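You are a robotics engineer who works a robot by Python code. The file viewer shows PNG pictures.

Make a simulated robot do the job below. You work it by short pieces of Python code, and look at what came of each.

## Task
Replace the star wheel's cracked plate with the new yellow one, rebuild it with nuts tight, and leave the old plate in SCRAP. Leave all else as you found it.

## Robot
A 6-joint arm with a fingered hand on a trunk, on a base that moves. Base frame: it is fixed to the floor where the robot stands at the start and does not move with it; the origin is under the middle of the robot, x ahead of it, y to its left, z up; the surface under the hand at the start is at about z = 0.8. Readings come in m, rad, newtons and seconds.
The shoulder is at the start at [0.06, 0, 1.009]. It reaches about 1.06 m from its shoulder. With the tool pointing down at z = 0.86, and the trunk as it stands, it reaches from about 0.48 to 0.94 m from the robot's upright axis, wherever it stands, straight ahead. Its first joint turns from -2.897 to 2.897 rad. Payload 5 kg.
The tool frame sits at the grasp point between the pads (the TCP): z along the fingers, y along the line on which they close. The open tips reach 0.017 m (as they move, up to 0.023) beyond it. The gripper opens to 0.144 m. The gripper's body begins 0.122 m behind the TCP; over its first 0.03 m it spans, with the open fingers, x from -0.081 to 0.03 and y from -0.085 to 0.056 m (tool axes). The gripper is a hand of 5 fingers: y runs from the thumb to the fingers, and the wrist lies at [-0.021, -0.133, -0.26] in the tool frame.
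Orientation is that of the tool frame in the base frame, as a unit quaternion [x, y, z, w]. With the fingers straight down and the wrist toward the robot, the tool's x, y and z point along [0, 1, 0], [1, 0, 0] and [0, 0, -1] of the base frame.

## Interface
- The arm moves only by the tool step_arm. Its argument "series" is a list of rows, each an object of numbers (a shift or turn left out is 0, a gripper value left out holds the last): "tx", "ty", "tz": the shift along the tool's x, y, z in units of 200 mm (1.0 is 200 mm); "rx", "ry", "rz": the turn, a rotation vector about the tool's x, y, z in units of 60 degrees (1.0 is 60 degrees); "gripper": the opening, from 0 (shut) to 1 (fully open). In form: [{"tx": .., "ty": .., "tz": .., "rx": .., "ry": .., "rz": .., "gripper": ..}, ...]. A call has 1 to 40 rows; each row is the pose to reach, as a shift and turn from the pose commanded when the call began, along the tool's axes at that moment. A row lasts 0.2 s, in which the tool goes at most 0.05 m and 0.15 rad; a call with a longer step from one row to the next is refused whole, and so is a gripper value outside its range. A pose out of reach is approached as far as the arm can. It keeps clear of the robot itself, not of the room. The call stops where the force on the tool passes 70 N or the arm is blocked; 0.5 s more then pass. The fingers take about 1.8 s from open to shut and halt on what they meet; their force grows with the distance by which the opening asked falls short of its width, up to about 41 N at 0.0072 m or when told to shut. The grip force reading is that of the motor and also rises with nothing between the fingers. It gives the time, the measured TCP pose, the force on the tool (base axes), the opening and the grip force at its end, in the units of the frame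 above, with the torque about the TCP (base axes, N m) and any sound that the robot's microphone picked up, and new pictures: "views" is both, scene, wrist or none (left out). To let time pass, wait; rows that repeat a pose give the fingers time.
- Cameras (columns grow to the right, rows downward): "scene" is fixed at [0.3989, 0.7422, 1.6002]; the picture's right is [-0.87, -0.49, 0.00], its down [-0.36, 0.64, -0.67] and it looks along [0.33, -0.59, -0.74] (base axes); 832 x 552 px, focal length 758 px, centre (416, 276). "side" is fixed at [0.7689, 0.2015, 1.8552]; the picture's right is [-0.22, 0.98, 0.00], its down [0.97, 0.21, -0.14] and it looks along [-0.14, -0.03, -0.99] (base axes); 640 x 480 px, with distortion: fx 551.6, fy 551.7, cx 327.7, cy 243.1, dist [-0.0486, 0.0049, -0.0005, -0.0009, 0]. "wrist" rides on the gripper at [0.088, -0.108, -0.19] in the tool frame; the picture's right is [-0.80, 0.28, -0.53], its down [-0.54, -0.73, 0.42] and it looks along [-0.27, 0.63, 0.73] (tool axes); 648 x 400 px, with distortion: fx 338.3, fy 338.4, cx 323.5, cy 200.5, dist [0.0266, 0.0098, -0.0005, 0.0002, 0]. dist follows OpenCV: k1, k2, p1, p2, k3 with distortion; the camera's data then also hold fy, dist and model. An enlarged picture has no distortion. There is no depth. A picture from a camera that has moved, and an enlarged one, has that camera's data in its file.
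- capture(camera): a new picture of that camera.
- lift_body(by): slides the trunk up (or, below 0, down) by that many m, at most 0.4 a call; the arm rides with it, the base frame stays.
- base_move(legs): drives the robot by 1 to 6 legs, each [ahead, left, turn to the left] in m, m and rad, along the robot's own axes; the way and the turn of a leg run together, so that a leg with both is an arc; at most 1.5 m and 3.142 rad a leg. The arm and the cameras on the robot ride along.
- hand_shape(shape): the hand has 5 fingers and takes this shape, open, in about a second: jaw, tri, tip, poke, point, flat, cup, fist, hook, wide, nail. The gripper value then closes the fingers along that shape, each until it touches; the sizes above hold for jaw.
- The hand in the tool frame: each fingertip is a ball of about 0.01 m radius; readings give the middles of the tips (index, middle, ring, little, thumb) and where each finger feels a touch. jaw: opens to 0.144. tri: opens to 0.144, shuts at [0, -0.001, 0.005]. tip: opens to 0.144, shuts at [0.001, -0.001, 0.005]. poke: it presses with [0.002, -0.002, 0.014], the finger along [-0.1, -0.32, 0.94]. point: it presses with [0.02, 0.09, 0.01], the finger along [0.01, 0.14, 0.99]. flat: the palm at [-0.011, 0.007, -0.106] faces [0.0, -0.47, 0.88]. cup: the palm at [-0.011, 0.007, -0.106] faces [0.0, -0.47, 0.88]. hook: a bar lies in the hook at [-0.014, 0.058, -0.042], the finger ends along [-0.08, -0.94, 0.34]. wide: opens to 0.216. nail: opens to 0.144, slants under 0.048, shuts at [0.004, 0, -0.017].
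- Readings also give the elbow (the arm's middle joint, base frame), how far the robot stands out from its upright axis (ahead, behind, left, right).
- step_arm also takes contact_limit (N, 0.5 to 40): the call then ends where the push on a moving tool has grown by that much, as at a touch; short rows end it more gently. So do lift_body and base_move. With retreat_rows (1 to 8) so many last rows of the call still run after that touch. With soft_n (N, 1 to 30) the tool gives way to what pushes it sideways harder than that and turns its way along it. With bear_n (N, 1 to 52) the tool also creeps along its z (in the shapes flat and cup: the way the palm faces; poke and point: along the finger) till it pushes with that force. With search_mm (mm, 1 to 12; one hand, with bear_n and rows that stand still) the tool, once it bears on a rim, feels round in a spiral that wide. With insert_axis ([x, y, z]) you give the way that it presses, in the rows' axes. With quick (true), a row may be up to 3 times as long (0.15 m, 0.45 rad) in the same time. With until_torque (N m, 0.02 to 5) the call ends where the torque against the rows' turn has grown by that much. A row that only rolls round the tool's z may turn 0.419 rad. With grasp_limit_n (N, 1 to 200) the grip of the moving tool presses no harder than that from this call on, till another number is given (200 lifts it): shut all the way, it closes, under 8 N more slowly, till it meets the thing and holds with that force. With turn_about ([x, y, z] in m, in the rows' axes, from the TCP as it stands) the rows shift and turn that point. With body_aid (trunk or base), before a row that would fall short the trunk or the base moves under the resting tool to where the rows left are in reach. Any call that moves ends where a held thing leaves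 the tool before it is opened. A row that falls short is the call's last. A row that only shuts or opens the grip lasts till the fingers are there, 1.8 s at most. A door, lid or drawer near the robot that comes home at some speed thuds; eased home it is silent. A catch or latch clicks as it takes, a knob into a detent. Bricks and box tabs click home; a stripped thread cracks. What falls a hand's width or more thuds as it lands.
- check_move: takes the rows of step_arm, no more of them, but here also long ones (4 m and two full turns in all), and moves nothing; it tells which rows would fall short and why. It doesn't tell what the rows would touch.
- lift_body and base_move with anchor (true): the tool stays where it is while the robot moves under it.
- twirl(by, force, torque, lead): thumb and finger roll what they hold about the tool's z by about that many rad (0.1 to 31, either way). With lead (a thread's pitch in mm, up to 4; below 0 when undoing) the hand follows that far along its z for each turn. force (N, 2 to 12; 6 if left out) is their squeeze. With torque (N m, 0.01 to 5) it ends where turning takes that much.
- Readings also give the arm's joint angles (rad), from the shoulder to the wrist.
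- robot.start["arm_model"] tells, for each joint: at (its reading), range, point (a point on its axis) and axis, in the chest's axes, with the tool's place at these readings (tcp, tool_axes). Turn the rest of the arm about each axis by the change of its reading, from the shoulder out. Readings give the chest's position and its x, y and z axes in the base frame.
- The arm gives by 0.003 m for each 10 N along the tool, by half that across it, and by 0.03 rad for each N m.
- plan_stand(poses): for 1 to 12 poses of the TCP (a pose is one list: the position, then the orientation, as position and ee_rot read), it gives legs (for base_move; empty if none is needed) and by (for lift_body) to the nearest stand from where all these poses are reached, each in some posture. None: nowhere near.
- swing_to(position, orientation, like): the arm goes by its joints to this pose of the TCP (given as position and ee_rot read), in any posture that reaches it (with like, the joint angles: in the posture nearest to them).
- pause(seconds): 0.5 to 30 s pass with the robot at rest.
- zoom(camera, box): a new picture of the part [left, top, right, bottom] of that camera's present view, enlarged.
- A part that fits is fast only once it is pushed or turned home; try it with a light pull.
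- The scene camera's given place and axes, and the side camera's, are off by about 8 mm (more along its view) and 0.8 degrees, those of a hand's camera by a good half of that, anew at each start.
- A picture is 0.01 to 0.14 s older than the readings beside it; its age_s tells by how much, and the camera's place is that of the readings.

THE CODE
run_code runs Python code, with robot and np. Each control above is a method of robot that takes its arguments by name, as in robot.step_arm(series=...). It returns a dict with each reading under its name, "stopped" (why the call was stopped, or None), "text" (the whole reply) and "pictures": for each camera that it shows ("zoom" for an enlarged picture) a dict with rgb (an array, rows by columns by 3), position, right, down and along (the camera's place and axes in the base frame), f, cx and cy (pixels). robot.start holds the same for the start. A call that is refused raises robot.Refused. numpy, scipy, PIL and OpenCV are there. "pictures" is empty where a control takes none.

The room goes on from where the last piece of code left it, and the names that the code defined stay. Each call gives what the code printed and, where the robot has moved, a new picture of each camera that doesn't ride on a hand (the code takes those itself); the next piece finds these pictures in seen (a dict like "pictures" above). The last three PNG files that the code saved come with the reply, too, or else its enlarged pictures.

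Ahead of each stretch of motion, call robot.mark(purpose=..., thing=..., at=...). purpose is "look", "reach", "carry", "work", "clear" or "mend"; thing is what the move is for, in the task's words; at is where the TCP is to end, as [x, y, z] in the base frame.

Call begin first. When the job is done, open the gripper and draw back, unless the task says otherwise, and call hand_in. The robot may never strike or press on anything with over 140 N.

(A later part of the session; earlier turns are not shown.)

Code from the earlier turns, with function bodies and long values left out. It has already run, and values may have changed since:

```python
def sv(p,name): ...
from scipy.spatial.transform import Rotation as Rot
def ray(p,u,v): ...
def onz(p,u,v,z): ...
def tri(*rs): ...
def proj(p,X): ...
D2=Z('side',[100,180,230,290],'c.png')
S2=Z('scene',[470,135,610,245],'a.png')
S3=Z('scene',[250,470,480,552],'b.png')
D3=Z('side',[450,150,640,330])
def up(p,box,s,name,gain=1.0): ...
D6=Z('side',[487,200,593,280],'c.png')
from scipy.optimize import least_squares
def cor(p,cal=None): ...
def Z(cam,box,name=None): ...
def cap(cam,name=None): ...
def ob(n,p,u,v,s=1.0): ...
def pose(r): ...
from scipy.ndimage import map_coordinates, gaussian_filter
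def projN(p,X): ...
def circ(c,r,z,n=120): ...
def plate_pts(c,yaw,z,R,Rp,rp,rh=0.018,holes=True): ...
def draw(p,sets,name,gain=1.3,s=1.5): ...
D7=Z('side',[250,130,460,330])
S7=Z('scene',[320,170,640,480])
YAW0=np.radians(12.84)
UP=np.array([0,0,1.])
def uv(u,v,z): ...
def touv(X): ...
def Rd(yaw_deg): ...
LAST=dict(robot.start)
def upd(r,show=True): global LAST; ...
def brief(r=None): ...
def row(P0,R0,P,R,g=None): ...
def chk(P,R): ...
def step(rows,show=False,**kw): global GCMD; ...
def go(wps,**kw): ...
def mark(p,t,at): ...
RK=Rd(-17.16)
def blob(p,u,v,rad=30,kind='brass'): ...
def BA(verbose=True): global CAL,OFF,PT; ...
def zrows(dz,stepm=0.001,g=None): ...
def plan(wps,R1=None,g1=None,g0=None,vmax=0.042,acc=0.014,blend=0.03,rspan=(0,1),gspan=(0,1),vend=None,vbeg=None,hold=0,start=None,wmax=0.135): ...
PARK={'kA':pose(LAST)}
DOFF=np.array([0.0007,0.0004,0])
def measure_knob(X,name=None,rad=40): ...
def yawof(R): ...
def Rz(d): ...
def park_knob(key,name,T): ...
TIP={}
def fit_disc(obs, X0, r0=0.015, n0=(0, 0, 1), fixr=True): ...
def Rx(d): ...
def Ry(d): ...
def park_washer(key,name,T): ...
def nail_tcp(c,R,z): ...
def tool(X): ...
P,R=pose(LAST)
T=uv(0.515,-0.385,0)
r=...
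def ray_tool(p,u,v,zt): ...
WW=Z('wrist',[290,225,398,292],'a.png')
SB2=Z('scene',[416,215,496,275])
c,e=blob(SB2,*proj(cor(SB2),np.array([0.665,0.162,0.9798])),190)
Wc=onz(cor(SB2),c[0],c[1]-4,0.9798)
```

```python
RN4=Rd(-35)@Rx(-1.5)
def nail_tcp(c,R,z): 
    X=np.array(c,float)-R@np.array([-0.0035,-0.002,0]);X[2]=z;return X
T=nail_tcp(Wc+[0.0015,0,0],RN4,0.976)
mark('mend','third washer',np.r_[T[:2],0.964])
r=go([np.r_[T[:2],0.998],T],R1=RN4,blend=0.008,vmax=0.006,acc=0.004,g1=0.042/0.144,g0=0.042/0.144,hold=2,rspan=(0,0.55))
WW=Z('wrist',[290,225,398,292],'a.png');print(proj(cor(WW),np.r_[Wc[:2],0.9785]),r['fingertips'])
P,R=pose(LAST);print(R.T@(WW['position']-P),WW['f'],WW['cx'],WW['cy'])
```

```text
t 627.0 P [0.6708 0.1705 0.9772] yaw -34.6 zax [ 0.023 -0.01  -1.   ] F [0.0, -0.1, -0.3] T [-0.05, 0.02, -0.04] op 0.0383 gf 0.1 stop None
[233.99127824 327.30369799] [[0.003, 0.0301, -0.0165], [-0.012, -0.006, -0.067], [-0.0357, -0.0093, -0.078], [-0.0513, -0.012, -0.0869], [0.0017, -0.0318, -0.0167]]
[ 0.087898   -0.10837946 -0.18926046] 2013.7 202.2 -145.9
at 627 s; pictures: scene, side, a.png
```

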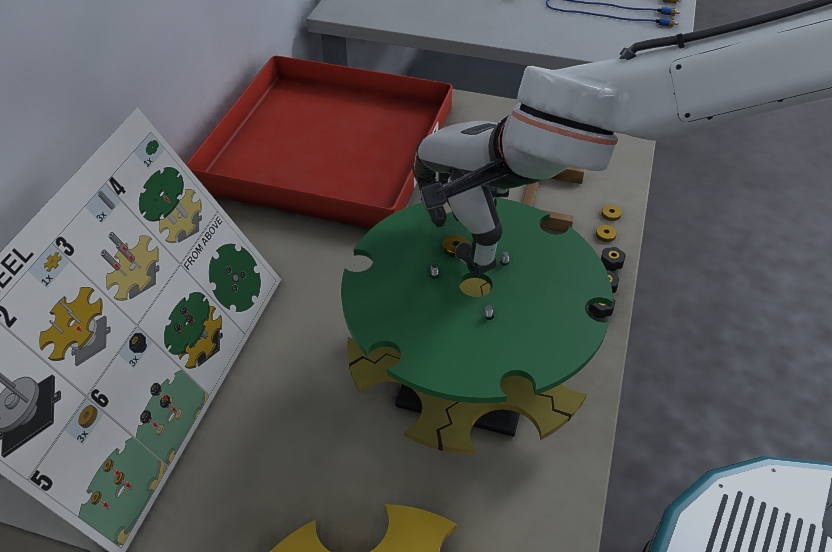

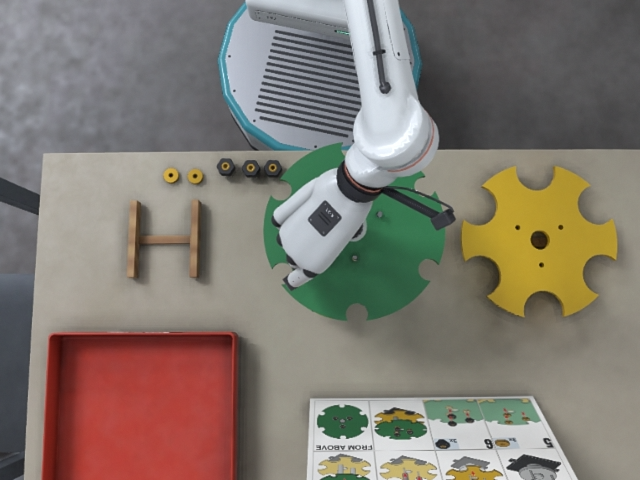

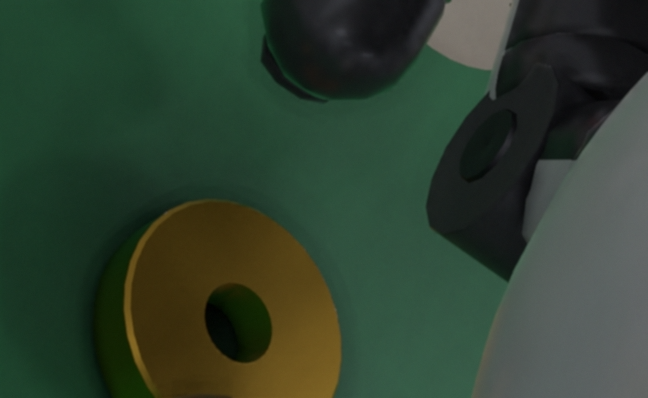

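```python
P,R=pose(LAST)
w=ray_tool(WW,238.5,322.5,P[2]-0.9785);print(w)
d=np.array([w[0]+0.0040,w[1]+0.001,0]);T=P+R@d;T[2]=0.967;print(d)
r=go([T],vmax=0.006,acc=0.004)
r=step([dict()]*5,bear_n=3);print(r.get('touch'),r.get('mean force'))
WW=Z('wrist',[290,225,398,292],'a.png')
```

```text
[-0.00514869 -0.00245985 -0.0013    ]
[-0.00114869 -0.00145985  0.        ]
t 628.0 P [0.6679 0.171  0.9657] yaw -34.6 zax [ 0.023 -0.01  -1.   ] F [-0.8, 0.5, 0.8] T [0.04, -0.02, 0.01] op 0.0383 gf 0.1 stop None
t 629.5 P [0.6679 0.1699 0.9629] yaw -34.6 zax [ 0.023 -0.008 -1.   ] F [-0.7, -0.3, 2.9] T [0.07, 0.0, 0.02] op 0.0414 gf 0.0 stop None
[[0.0082, 0.0261, -0.0048], None, None, None, [0.0006, -0.0311, -0.0067]] [-0.27, -0.32, 1.88]
at 630 s; pictures: scene, side, a.png
```

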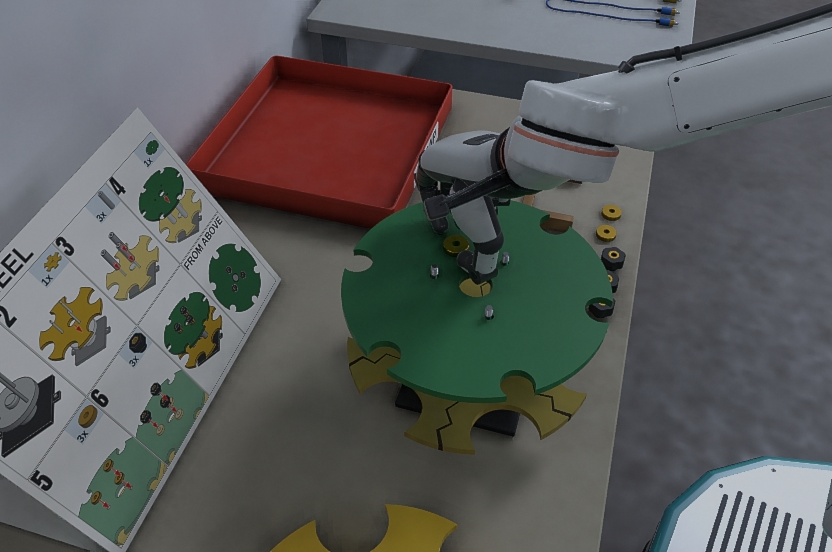

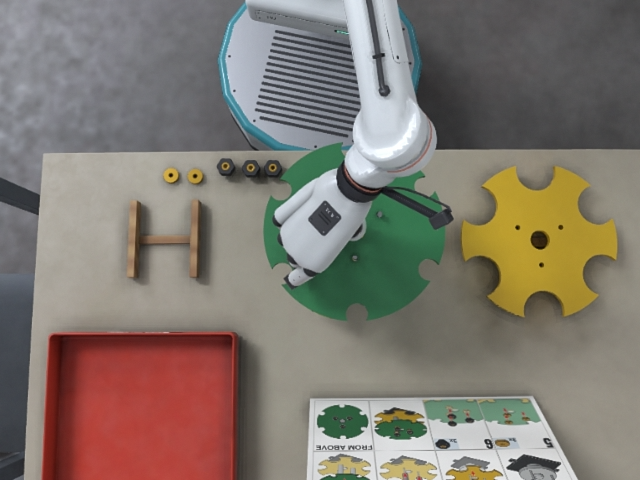

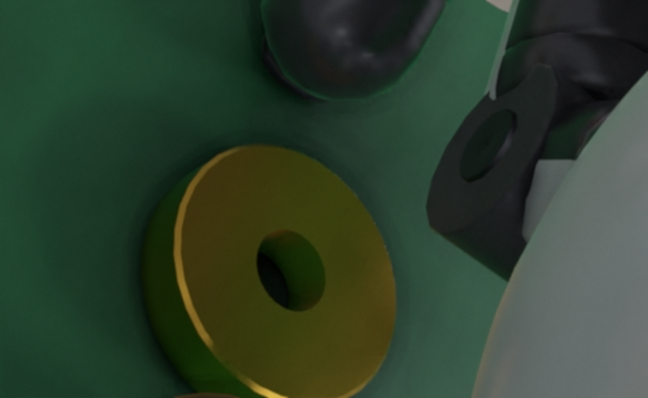

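```python
r=step([dict(gripper=0.0)]*8,bear_n=3,grasp_limit_n=5);print(r.get('touch'),r['fingertips'])
assert r['grip_force']>2.5
WW=Z('wrist',[290,225,398,292],'a.png')
mark('carry','third washer',uv(0.515,-0.385,0.80))
r=step(zrows(0.021,0.007));print(r.get('touch'),r['fingertips'])
WW=Z('wrist',[290,225,398,292],'b.png')
```

```text
t 631.6 P [0.6676 0.1703 0.9625] yaw -34.6 zax [ 0.023 -0.01  -1.   ] F [-1.5, 0.4, 2.7] T [0.03, 0.01, -0.02] op 0.0229 gf 5.3 stop None
[[0.0019, 0.0125, -0.0127], None, None, None, [0.0008, -0.0175, -0.0103]] [[0.0038, 0.0198, -0.0166], [-0.0122, -0.0058, -0.079], [-0.0348, -0.0091, -0.0887], [-0.0503, -0.0103, -0.0969], [0.0029, -0.0253, -0.018]]
t 632.6 P [0.6681 0.1704 0.9839] yaw -34.6 zax [ 0.023 -0.01  -1.   ] F [-0.8, -0.1, 0.0] T [0.04, -0.02, -0.02] op 0.0205 gf 3.4 stop None
[[-0.0008, 0.0138, -0.0077], None, None, None, [-0.0011, -0.0154, -0.0081]] [[0.0046, 0.0197, -0.0155], [-0.0117, -0.0032, -0.0768], [-0.0348, -0.0087, -0.0864], [-0.0509, -0.009, -0.0946], [0.003, -0.0239, -0.0179]]
at 633 s; pictures: scene, side, a.png, b.png
```

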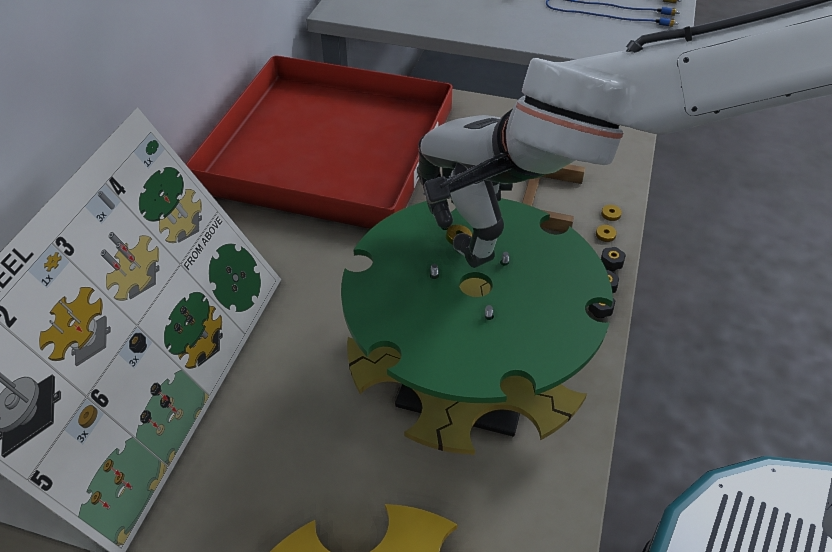

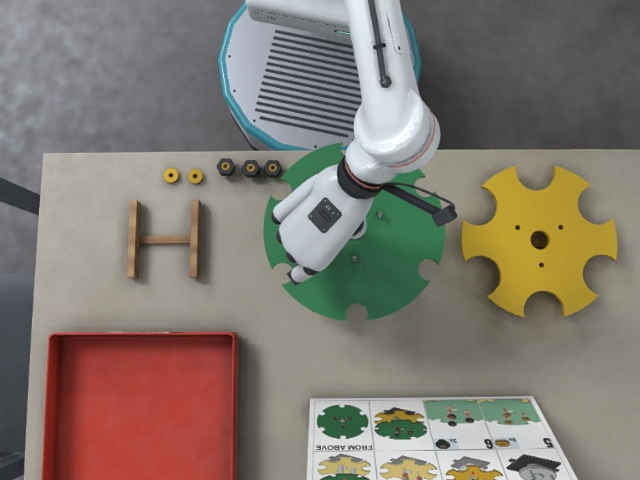

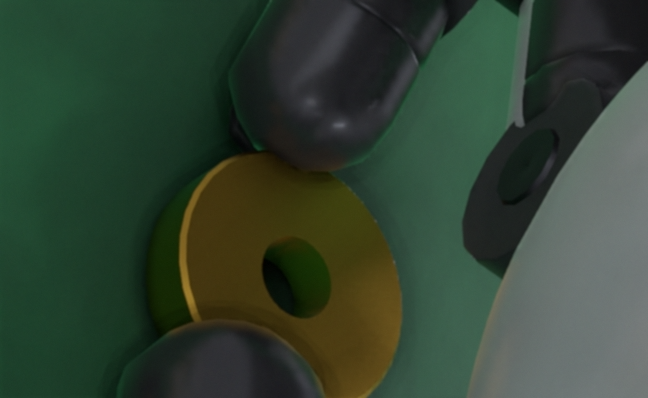

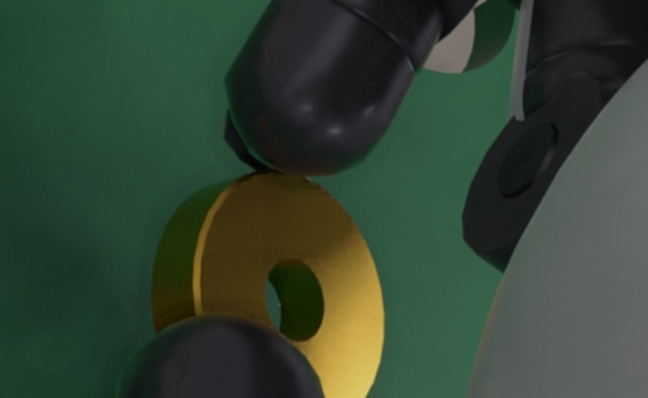

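```python
P,R=pose(LAST)
SB=Z('scene',[418,205,498,265],'a.png')
c,n,e=fit_disc([(WW,[(198,290),(203,235),(226,190),(262,172),(315,185),(355,230),(381,285),(383,335),(370,390)],0.0149),(WW,[(265,295),(290,260),(323,300),(303,341)],0.0047)],P+R@np.array([-0.003,-0.002,-0.012]))
print(tool(c),(R.T@n).round(3),e)
for t in (LAST['touch'][0],LAST['touch'][4]):
    d=P+R@np.array(t)-c;print('depth',-(d@n),'rad',np.linalg.norm(d-(d@n)*n))
```

```text
[-0.007   0.0004 -0.0092] [-0.175  0.019 -0.984] 0.11084374369145127
depth 0.0023019932973030186 rad 0.014622479078618522
depth 0.0023988076184334782 rad 0.016735276017475195
at 633 s; pictures: a.png
```

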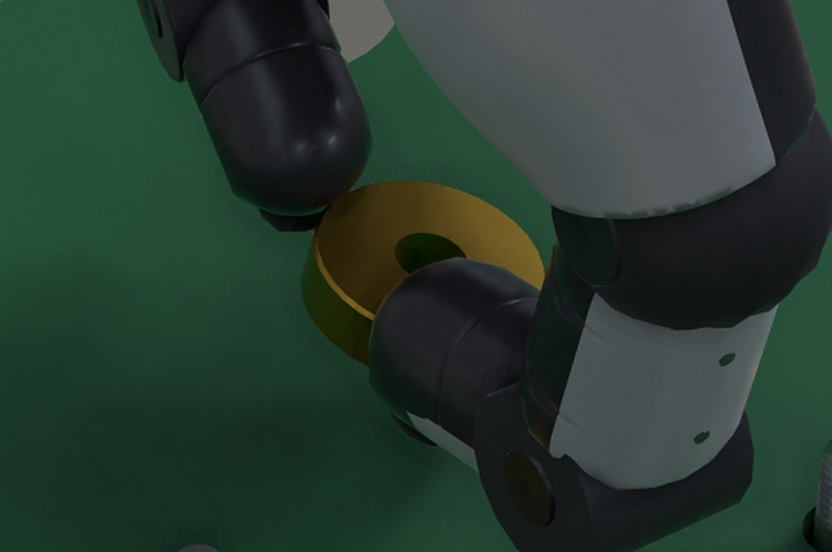

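```python
P,R=pose(LAST);T=uv(0.518,-0.39,0)
r=go([np.r_[P[:2],1.005],T+UP*0.99,T+UP*0.814],R1=RK@Rx(-1.5),blend=[0.015,0.14],vmax=0.036,acc=0.008,vend=(0.008,0.008),rspan=(0.1,0.8));print(r.get('touch'))
assert not r['stopped']
WW=Z('wrist',[290,225,398,292],'a.png')
r=step(zrows(0.794-pose(LAST)[0][2],0.0015),contact_limit=2);print(r.get('touch'))
PARK['wC']=pose(LAST)
mark('clear','third washer',pose(LAST)[0]+UP*0.03)
r=step([dict(gripper=0.042/0.144)])
DG=Z('side',[250,130,460,330],'b.png')
```

```text
t 637.9 P [ 0.5904 -0.264   0.8152] yaw -17.4 zax [ 0.034 -0.012 -0.999] F [-0.4, 0.1, -0.2] T [-0.03, -0.03, 0.0] op 0.0188 gf 4.7 stop None
[[-0.0002, 0.0134, -0.0073], None, None, None, [-0.0006, -0.0162, -0.0074]]
t 641.3 P [ 0.5898 -0.2649  0.7979] yaw -17.4 zax [ 0.034 -0.012 -0.999] F [0.7, -0.1, -0.5] T [0.0, 0.04, 0.0] op 0.0188 gf 5.1 stop stopped in row 14: the force on the tool changed by as much as was asked; the commanded pose now lies on the row's line, as far along as the tool got
[[-0.0004, 0.014, -0.0088], None, None, None, [-0.0015, -0.0148, -0.0081]]
t 643.0 P [ 0.5899 -0.2649  0.7981] yaw -17.4 zax [ 0.033 -0.011 -0.999] F [-1.0, -0.6, -0.6] T [-0.04, 0.01, -0.01] op 0.0414 gf 0.1 stop None
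at 643 s; pictures: scene, side, a.png, b.png
```

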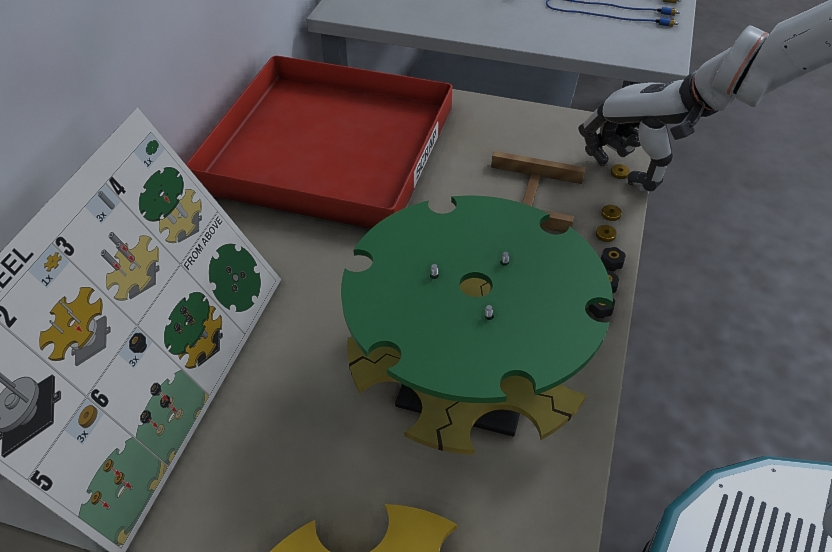

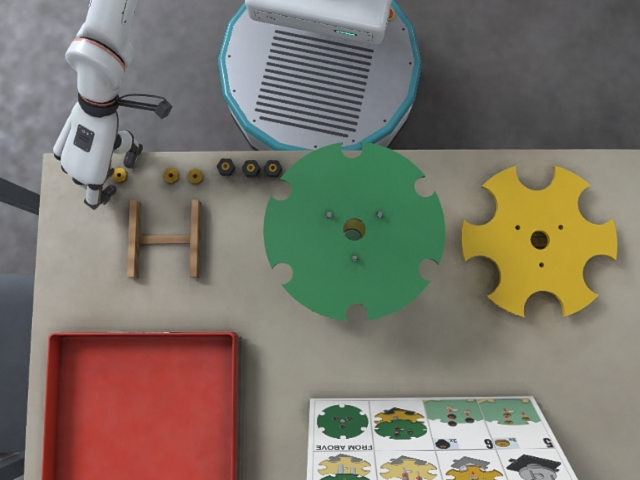

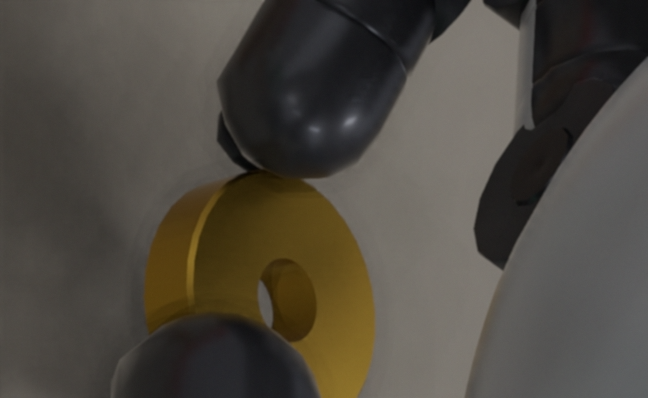

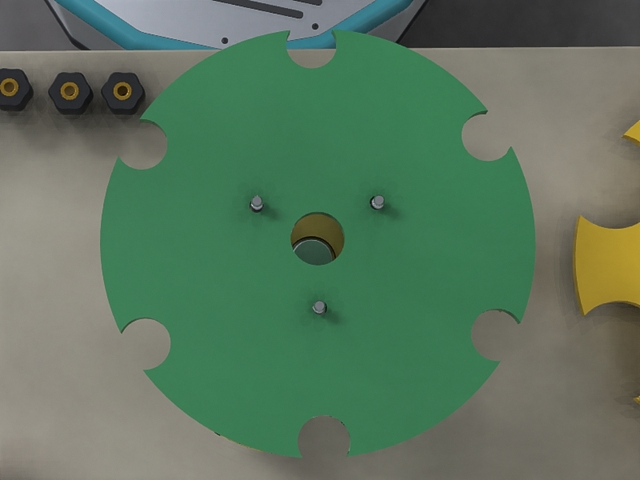

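```python
DW2=Z('side',[305,190,411,280],'c.png')
print('crossbar',tri(ray(cor(S2),373,188),ray(cor(D2),208,276)),tri(ray(cor(S2),421,197),ray(cor(D2),209,243.5)))
CW=np.mean([TIP[k] for k in 'ABC'],0)+DOFF;print(CW,touv(CW))
ZP=0.9705
RG=Rd(-17.16)
TG=CW-RG@np.array([-0.001,-0.0775,0]);TG[2]=ZP-0.007+0.0045
P,R=pose(LAST)
mark('reach','green plate',TG)
r=go([np.r_[P[:2],1.035],np.r_[TG[:2],1.035],np.r_[TG[:2],1.003]],R1=RG,blend=[0.09,0.025],vbeg=(0.012,0.012),rspan=(0.15,0.9))
r=upd(robot.hand_shape(shape='jaw'),False);GCMD=1.0;brief();print(r['fingertips'])
WG=cap('wrist','a.png')
SG=Z('scene',[370,140,560,320],'b.png')
```

```text
crossbar (array([ 0.70802678, -0.19290981,  0.80952829]), [np.float64(0.00018641688370907555), np.float64(0.0001864168837090165)]) (array([ 0.69331063, -0.19681727,  0.80882265]), [np.float64(0.0002308248173319703), np.float64(0.00023082481733211464)])
[0.62082474 0.20852847 0.98729828] [0.6516 0.0653 0.9873]
t 648.2 P [0.6974 0.1867 1.0021] yaw -17.2 zax [-0.006 -0.002 -1.   ] F [1.2, 0.0, -0.1] T [0.02, 0.0, 0.0] op 0.0414 gf 0.0 stop None
t 649.1 P [0.6975 0.1863 1.0018] yaw -17.2 zax [-0.004 -0.001 -1.   ] F [0.0, -0.3, -0.1] T [-0.01, -0.01, 0.0] op 0.1337 gf 0.1 stop None
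[[0.0078, 0.079, 0.0042], [-0.0155, 0.0779, 0.0059], [-0.0398, 0.0762, 0.002], [-0.0626, 0.0683, -0.0205], [0.0011, -0.0806, 0.0032]]
at 651 s; pictures: scene, side, c.png, a.png, b.png
```

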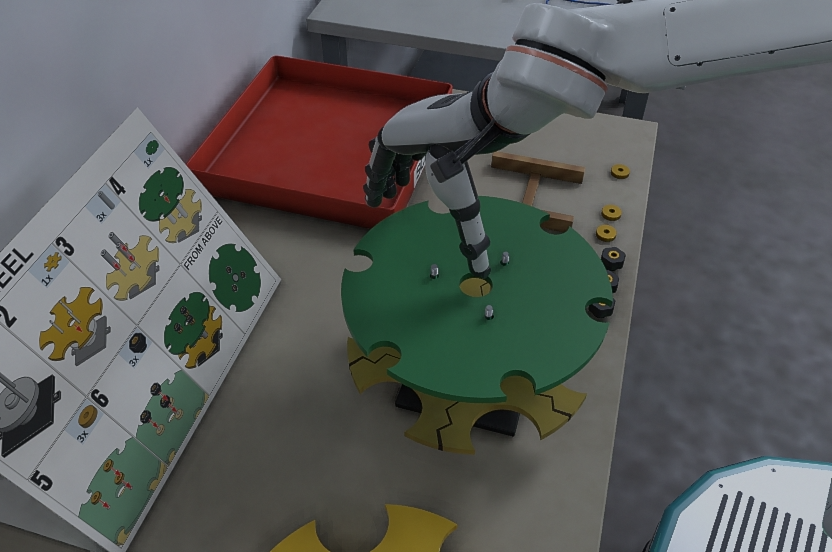

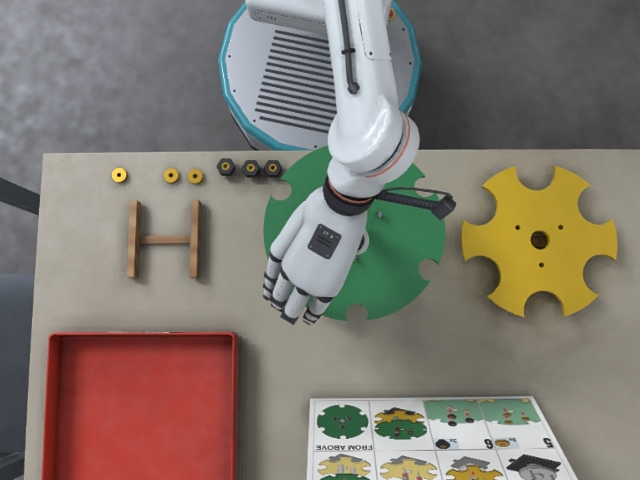

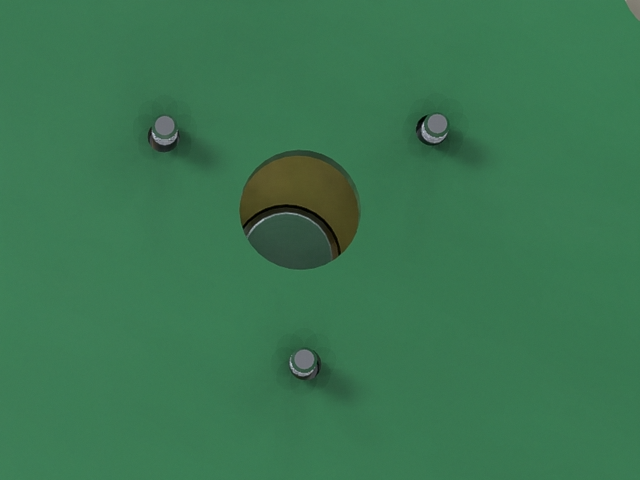

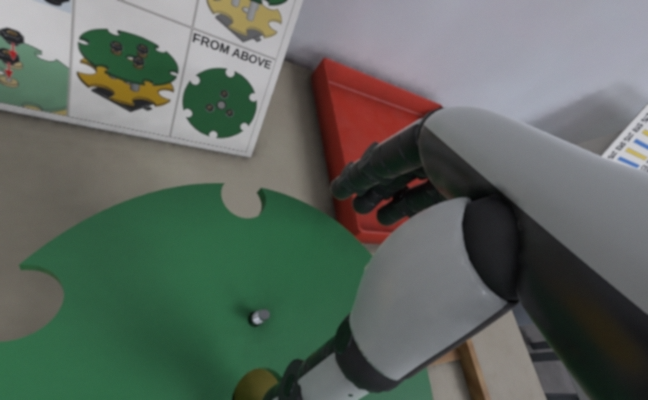

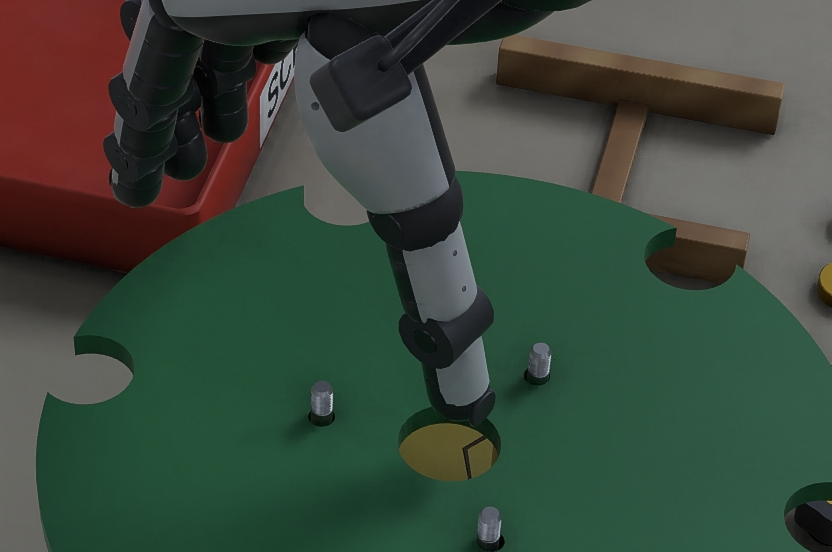

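```python
P,R=pose(LAST)
c1=onz(cor(WG),263.5,314.5,0.9862);print(c1,TIP['C'])
TG=CW+[0.0003,0,0]-RG@np.array([-0.001,-0.0805,0]);TG[2]=ZP-0.007+0.0045
r=go([np.r_[TG[:2],0.992]],R1=RG,vmax=0.012,acc=0.006)
r=go([TG],R1=RG,vmax=0.005,acc=0.004,contact_limit=6);print(r.get('touch'),r['fingertips'])
SG=Z('scene',[370,170,560,320],'b.png')
```

```text
[0.66869186 0.21974338 0.9862    ] [0.66675206 0.21877337 0.98717724]
t 653.6 P [0.698  0.1844 0.9926] yaw -17.3 zax [-0.004 -0.001 -1.   ] F [0.1, -0.8, 0.0] T [-0.02, 0.03, 0.0] op 0.1351 gf 0.1 stop None
t 655.7 P [0.6981 0.1873 0.967 ] yaw -17.2 zax [ 0.002  0.001 -1.   ] F [1.1, 0.6, -0.2] T [0.02, 0.03, 0.03] op 0.1351 gf 0.1 stop None
None [[0.0081, 0.0811, 0.0043], [-0.0164, 0.0817, 0.0061], [-0.0386, 0.0825, 0.0005], [-0.0615, 0.0794, -0.0264], [0.0004, -0.0827, 0.0031]]
at 657 s; pictures: scene, side, b.png
```

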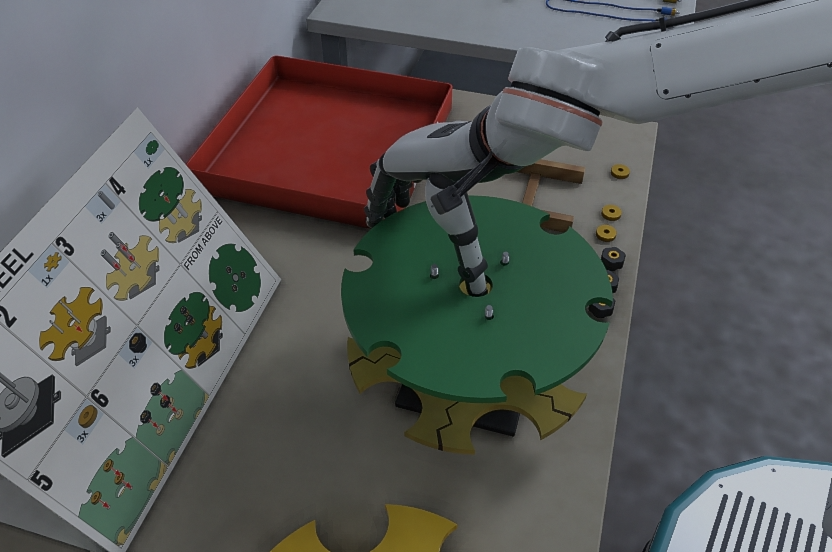

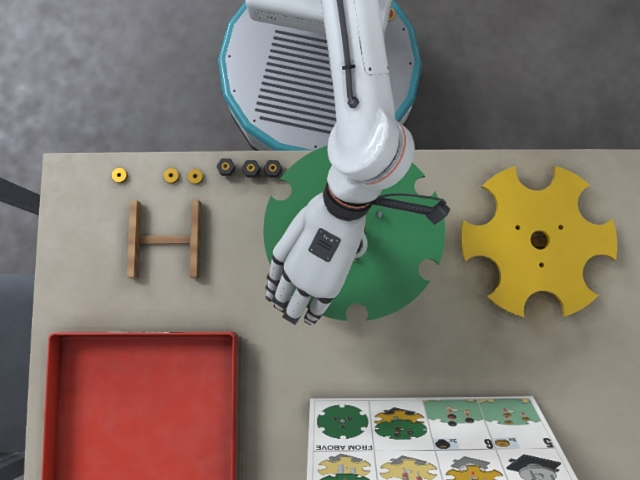

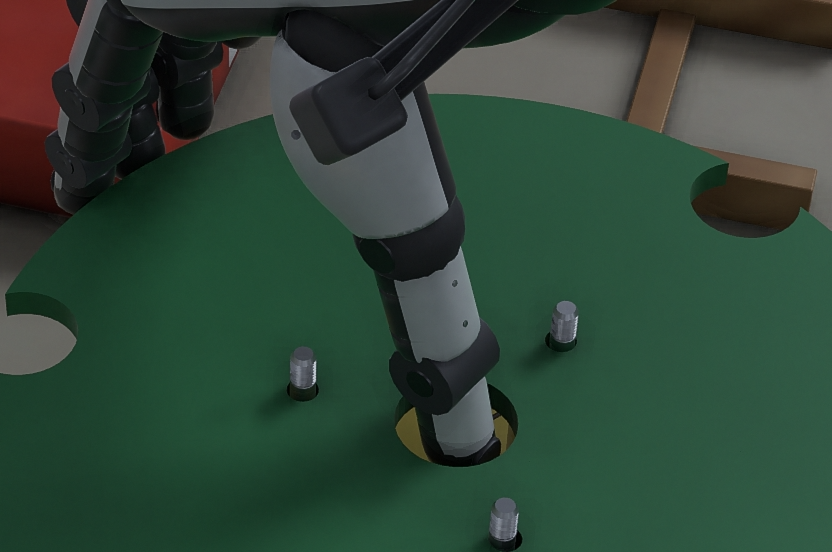

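```python
r=step([dict(gripper=0.0)]*3,grasp_limit_n=200);print(r.get('touch'),r['fingertips'],r.get('mean force'))
GG=pose(LAST)
SG=Z('scene',[330,170,630,420],'a.png')
assert r['grip_force']>15
mark('carry','green plate',uv(0.642,-0.294,0.835)+RG@np.array([0.001,0.078,0]))
r=step(zrows(0.010,0.0025)+zrows(0.010,0.01)*3);print(r.get('touch'),r['fingertips'],r.get('mean force'))
SG2=Z('scene',[330,170,630,420],'b.png')
```

```text
t 660.1 P [0.6974 0.1864 0.9673] yaw -17.2 zax [ 0.     0.003 -1.   ] F [-2.6, 0.0, 1.4] T [-0.05, 0.03, 0.12] op 0.1269 gf 40.9 stop None
[[0.007, 0.0665, -0.0019], [-0.0133, 0.0639, 0.0057], [-0.0381, 0.0649, -0.0006], None, [0.0014, -0.0623, 0.0013]] [[0.0082, 0.0743, 0.0056], [-0.016, 0.0712, 0.0049], [-0.0392, 0.0721, -0.0007], [-0.0615, 0.0765, -0.0233], [0.0004, -0.0686, 0.0045]] [1.1, -0.75, 0.91]
t 661.9 P [0.6994 0.1855 0.9763] yaw -17.0 zax [ 0.014 -0.002 -1.   ] F [1.2, -1.3, -6.1] T [-0.17, -0.47, -0.02] op 0.128 gf 41.0 stop None
[[0.0072, 0.0676, -0.001], [-0.0144, 0.0643, 0.0059], [-0.0381, 0.0638, -0.0005], None, [0.0012, -0.0618, 0.0013]] [[0.008, 0.0754, 0.0073], [-0.0154, 0.0708, 0.0066], [-0.0387, 0.0705, 0.0007], [-0.0603, 0.0717, -0.0221], [-0.0004, -0.0698, 0.0052]] [-0.06, -1.97, -6.36]
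at 662 s; pictures: scene, side, a.png, b.png
```

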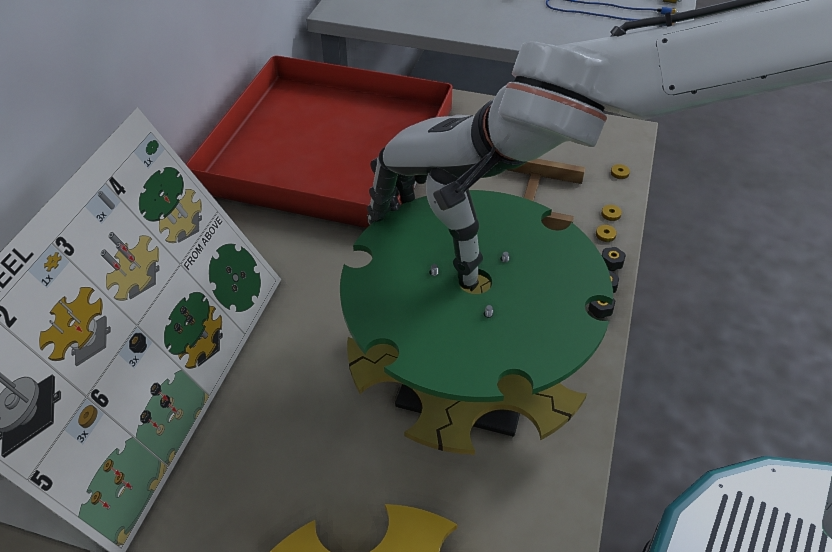

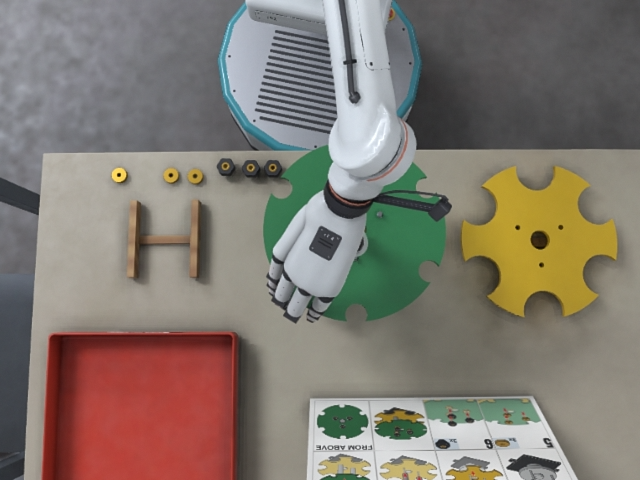

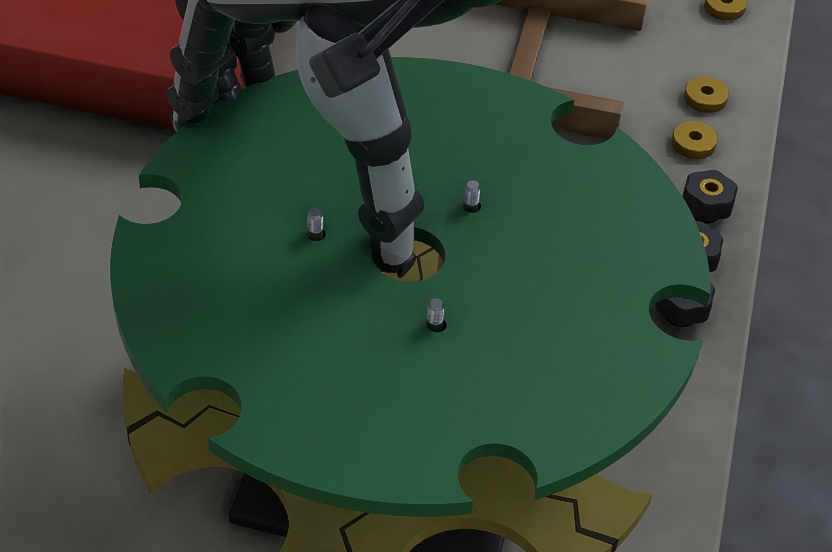

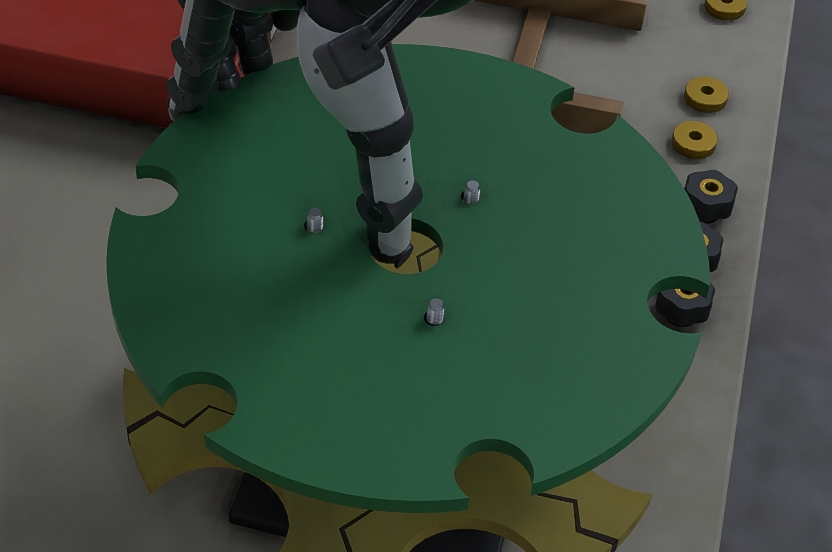

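```python
P,R=pose(LAST)
r=go([P+UP*0.04],vmax=0.008,acc=0.004,hold=2);print(r.get('touch'),r.get('mean force'))
SG2=Z('scene',[330,150,630,400],'a.png')
DG=Z('side',[245,125,465,335],'b.png')
```

```text
t 664.1 P [0.6991 0.1866 1.0177] yaw -16.9 zax [ 0.002 -0.003 -1.   ] F [-0.3, 0.3, -6.8] T [-0.13, -0.47, -0.04] op 0.1271 gf 40.4 stop None
[[0.0073, 0.0658, -0.0006], [-0.0132, 0.0638, 0.006], [-0.0369, 0.0635, 0.0003], None, [-0.0001, -0.0617, 0.0007]] [0.09, -0.17, -5.82]
at 664 s; pictures: scene, side, a.png, b.png
```

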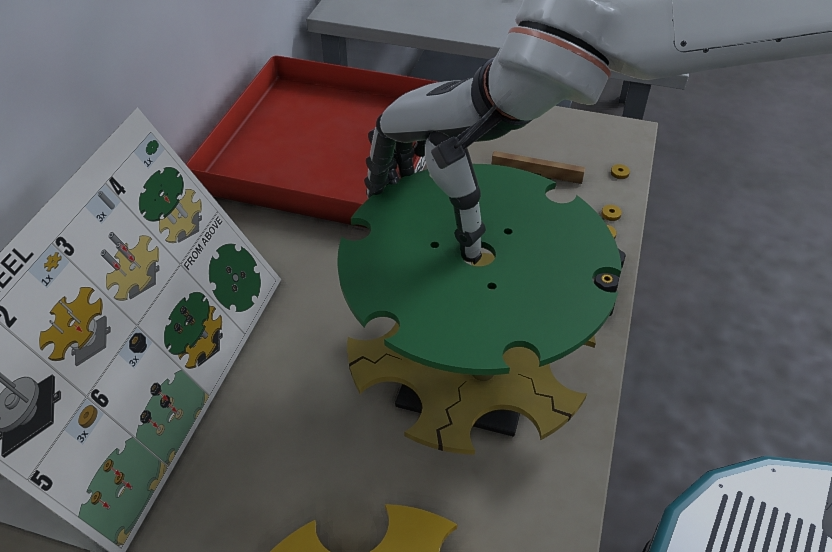

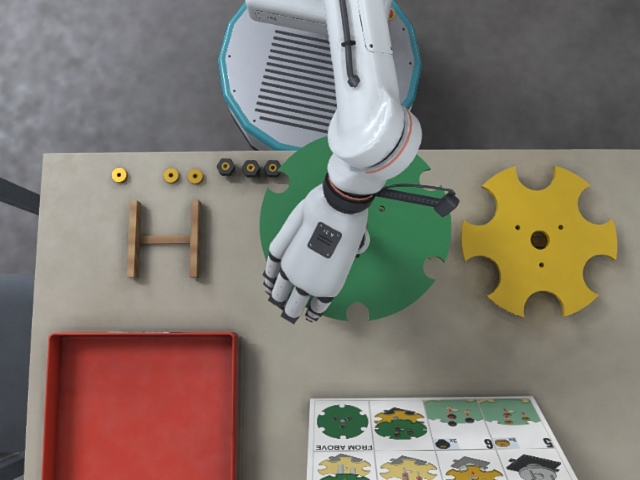

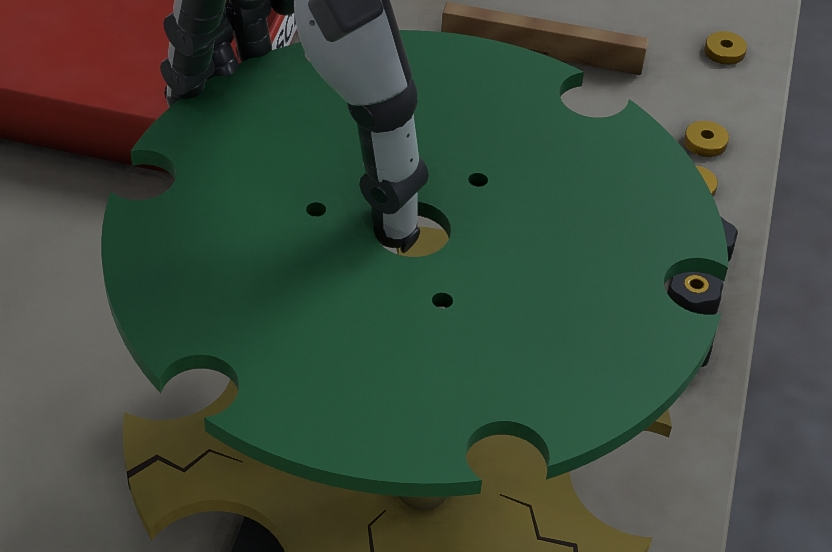

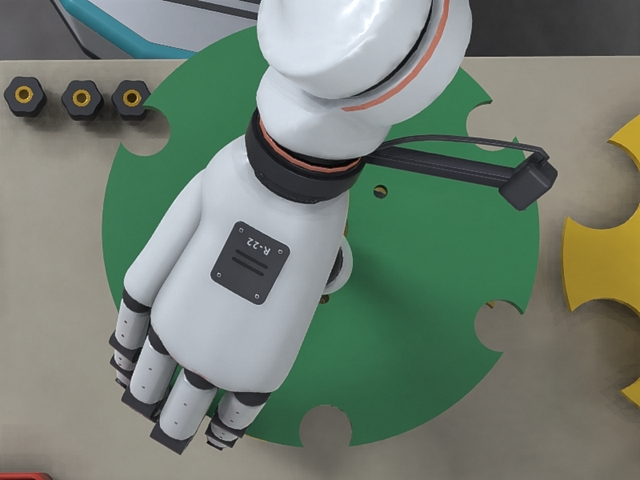

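```python
def plate_model(kind):
    R_,Rp,rp={'green':(0.15,0.1385,0.0175),'yellow':(0.15,0.135,0.038)}[kind]
    pts=[];nrm=[];tag=[]
    pc=[Rp*np.array([np.cos(k*np.pi/3),np.sin(k*np.pi/3)]) for k in range(6)]
    def add(c,r,n,sgn,t,keep):
        for a in np.linspace(0,2*np.pi,n,endpoint=False):
            d=np.array([np.cos(a),np.sin(a)]);q=c+r*d
            if keep(q): pts.append([*q,0]);nrm.append([*(sgn*d),0]);tag.append(t)
    add(np.zeros(2),R_,240,1,'rim',lambda q:all(np.linalg.norm(q-c)>rp+.003 for c in pc))
    for c in pc: add(c,rp,int(rp*1400),-1,'pocket',lambda q:np.linalg.norm(q)<R_-.003)
    add(np.zeros(2),0.018,30,-1,'centre',lambda q:True)
    for k in (0,2,4): add(0.048*np.array([np.cos(k*np.pi/3),np.sin(k*np.pi/3)]),0.005,20,-1,'hole',lambda q:True)
    return np.array(pts),np.array(nrm),np.array(tag)
def pR(x): return Rot.from_rotvec([x[4],x[5],0]).as_matrix()@Rot.from_euler('z',x[3]).as_matrix()
def iscol(rgb,kind):
    r,g,b=rgb[...,0],rgb[...,1],rgb[...,2]
    return ((g>1.35*r)&(g>1.15*b)) if kind=='green' else ((r>1.9*b)&(g>1.6*b)&(r>g)&(r<1.5*g))
def fit_plate(pics,x0,kind,search=(10,5,3,2.5),fix=None,verbose=True):
    M,N,tag=plate_model(kind);x=np.array(x0,float);x00=x.copy()
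    ims=[gaussian_filter(np.asarray(p['rgb']).astype(float),(0.7,0.7,0)) for p in pics];qs=[cor(p) for p in pics]
    def samp(im,uv_): return np.stack([map_coordinates(im[...,c],[uv_[...,1],uv_[...,0]],order=1,mode='nearest') for c in range(3)],-1)
    for S in search:
        data=[]
        for im,q in zip(ims,qs):
            R=pR(x);X=x[:3]+M@R.T;u=projN(q,X);Tn=np.cross([0,0,1],N)
            t=projN(q,X+0.0005*Tn@R.T)-u;t/=np.linalg.norm(t,axis=1)[:,None];n=np.c_[t[:,1],-t[:,0]]
            n*=np.sign(np.sum(n*(projN(q,X+0.0005*N@R.T)-u),1))[:,None]
            s=np.arange(-S,S+.01,.25);ok=(u[:,0]>S+3)&(u[:,0]<im.shape[1]-S-3)&(u[:,1]>S+3)&(u[:,1]<im.shape[0]-S-3)
            L=u[:,None]+s[None,:,None]*n[:,None]
            a,b=samp(im,L-1.0*n[:,None]),samp(im,L+1.0*n[:,None]);ins=samp(im,L-2.5*n[:,None])
            ref=samp(im,u-(S+3)*n)
            g=np.linalg.norm(a-b,axis=-1)*iscol(ins,kind)*(np.linalg.norm(ins-ref[:,None],axis=-1)<0.22*np.linalg.norm(ref,axis=-1)[:,None])
            j=g.argmax(1);gm=g.max(1);ok&=(gm>9)&(j>0)&(j<len(s)-1)&iscol(ref,kind)
            sc_=q['f']/np.linalg.norm(x[:3]-q['position'])/1000
            data.append((q,M[ok],L[np.arange(len(j)),j][ok],n[ok],sc_))
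        def f(x):
            R=pR(x);r=[np.sum((projN(q,x[:3]+m@R.T)-e)*n,1)/sc_ for q,m,e,n,sc_ in data if len(m)]
            if fix: r.append(np.array([(x[i]-x00[i])*1e5 for i in fix]))
            return np.concatenate(r)
        sol=least_squares(f,x,x_scale=[.001]*3+[.01]*3,loss='cauchy',f_scale=0.15+S*0.04);x=sol.x
    if verbose: print('plate',x[:3].round(4),'yaw %.2f tilt x,y %.2f %.2f'%tuple(np.degrees(x[3:])),'n',[len(d[1]) for d in data],'med mm %.2f'%np.median(np.abs(sol.fun)))
    return x
def plate_world(x,kind): return x[:3]+plate_model(kind)[0]@pR(x).T
xg0=fit_plate([S7|{'cam':'scene'},D7],np.r_[0.6203,0.2081,0.9718,YAW0,0,0],'green')
xy0=fit_plate([D3,D6,S3],np.r_[0.5405,0.5592,0.8365,YAW0,0,0],'yellow',fix=[4,5])
xg=fit_plate([SG2,DG],np.r_[0.6215,0.2085,1.020,YAW0,0,0],'green')
draw(SG2,[plate_world(xg,'green')],'a.png');draw(D3,[plate_world(xy0,'yellow')],'b.png',1.0);draw(DG,[plate_world(xg,'green')],'c.png',1.0)
print(tool(xg[:3]))
```

```text
plate [0.6205 0.2077 0.9721] yaw 12.78 tilt x,y 0.13 0.09 n [288, 305] med mm 0.30
plate [0.5403 0.5577 0.8357] yaw 12.59 tilt x,y -0.00 -0.00 n [375, 99, 47] med mm 0.50
plate [0.6204 0.2076 1.0208] yaw 13.38 tilt x,y -0.53 0.13 n [323, 215] med mm 0.24
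[-0.0028 -0.0813 -0.0033]
at 664 s; pictures: a.png, b.png, c.png
```

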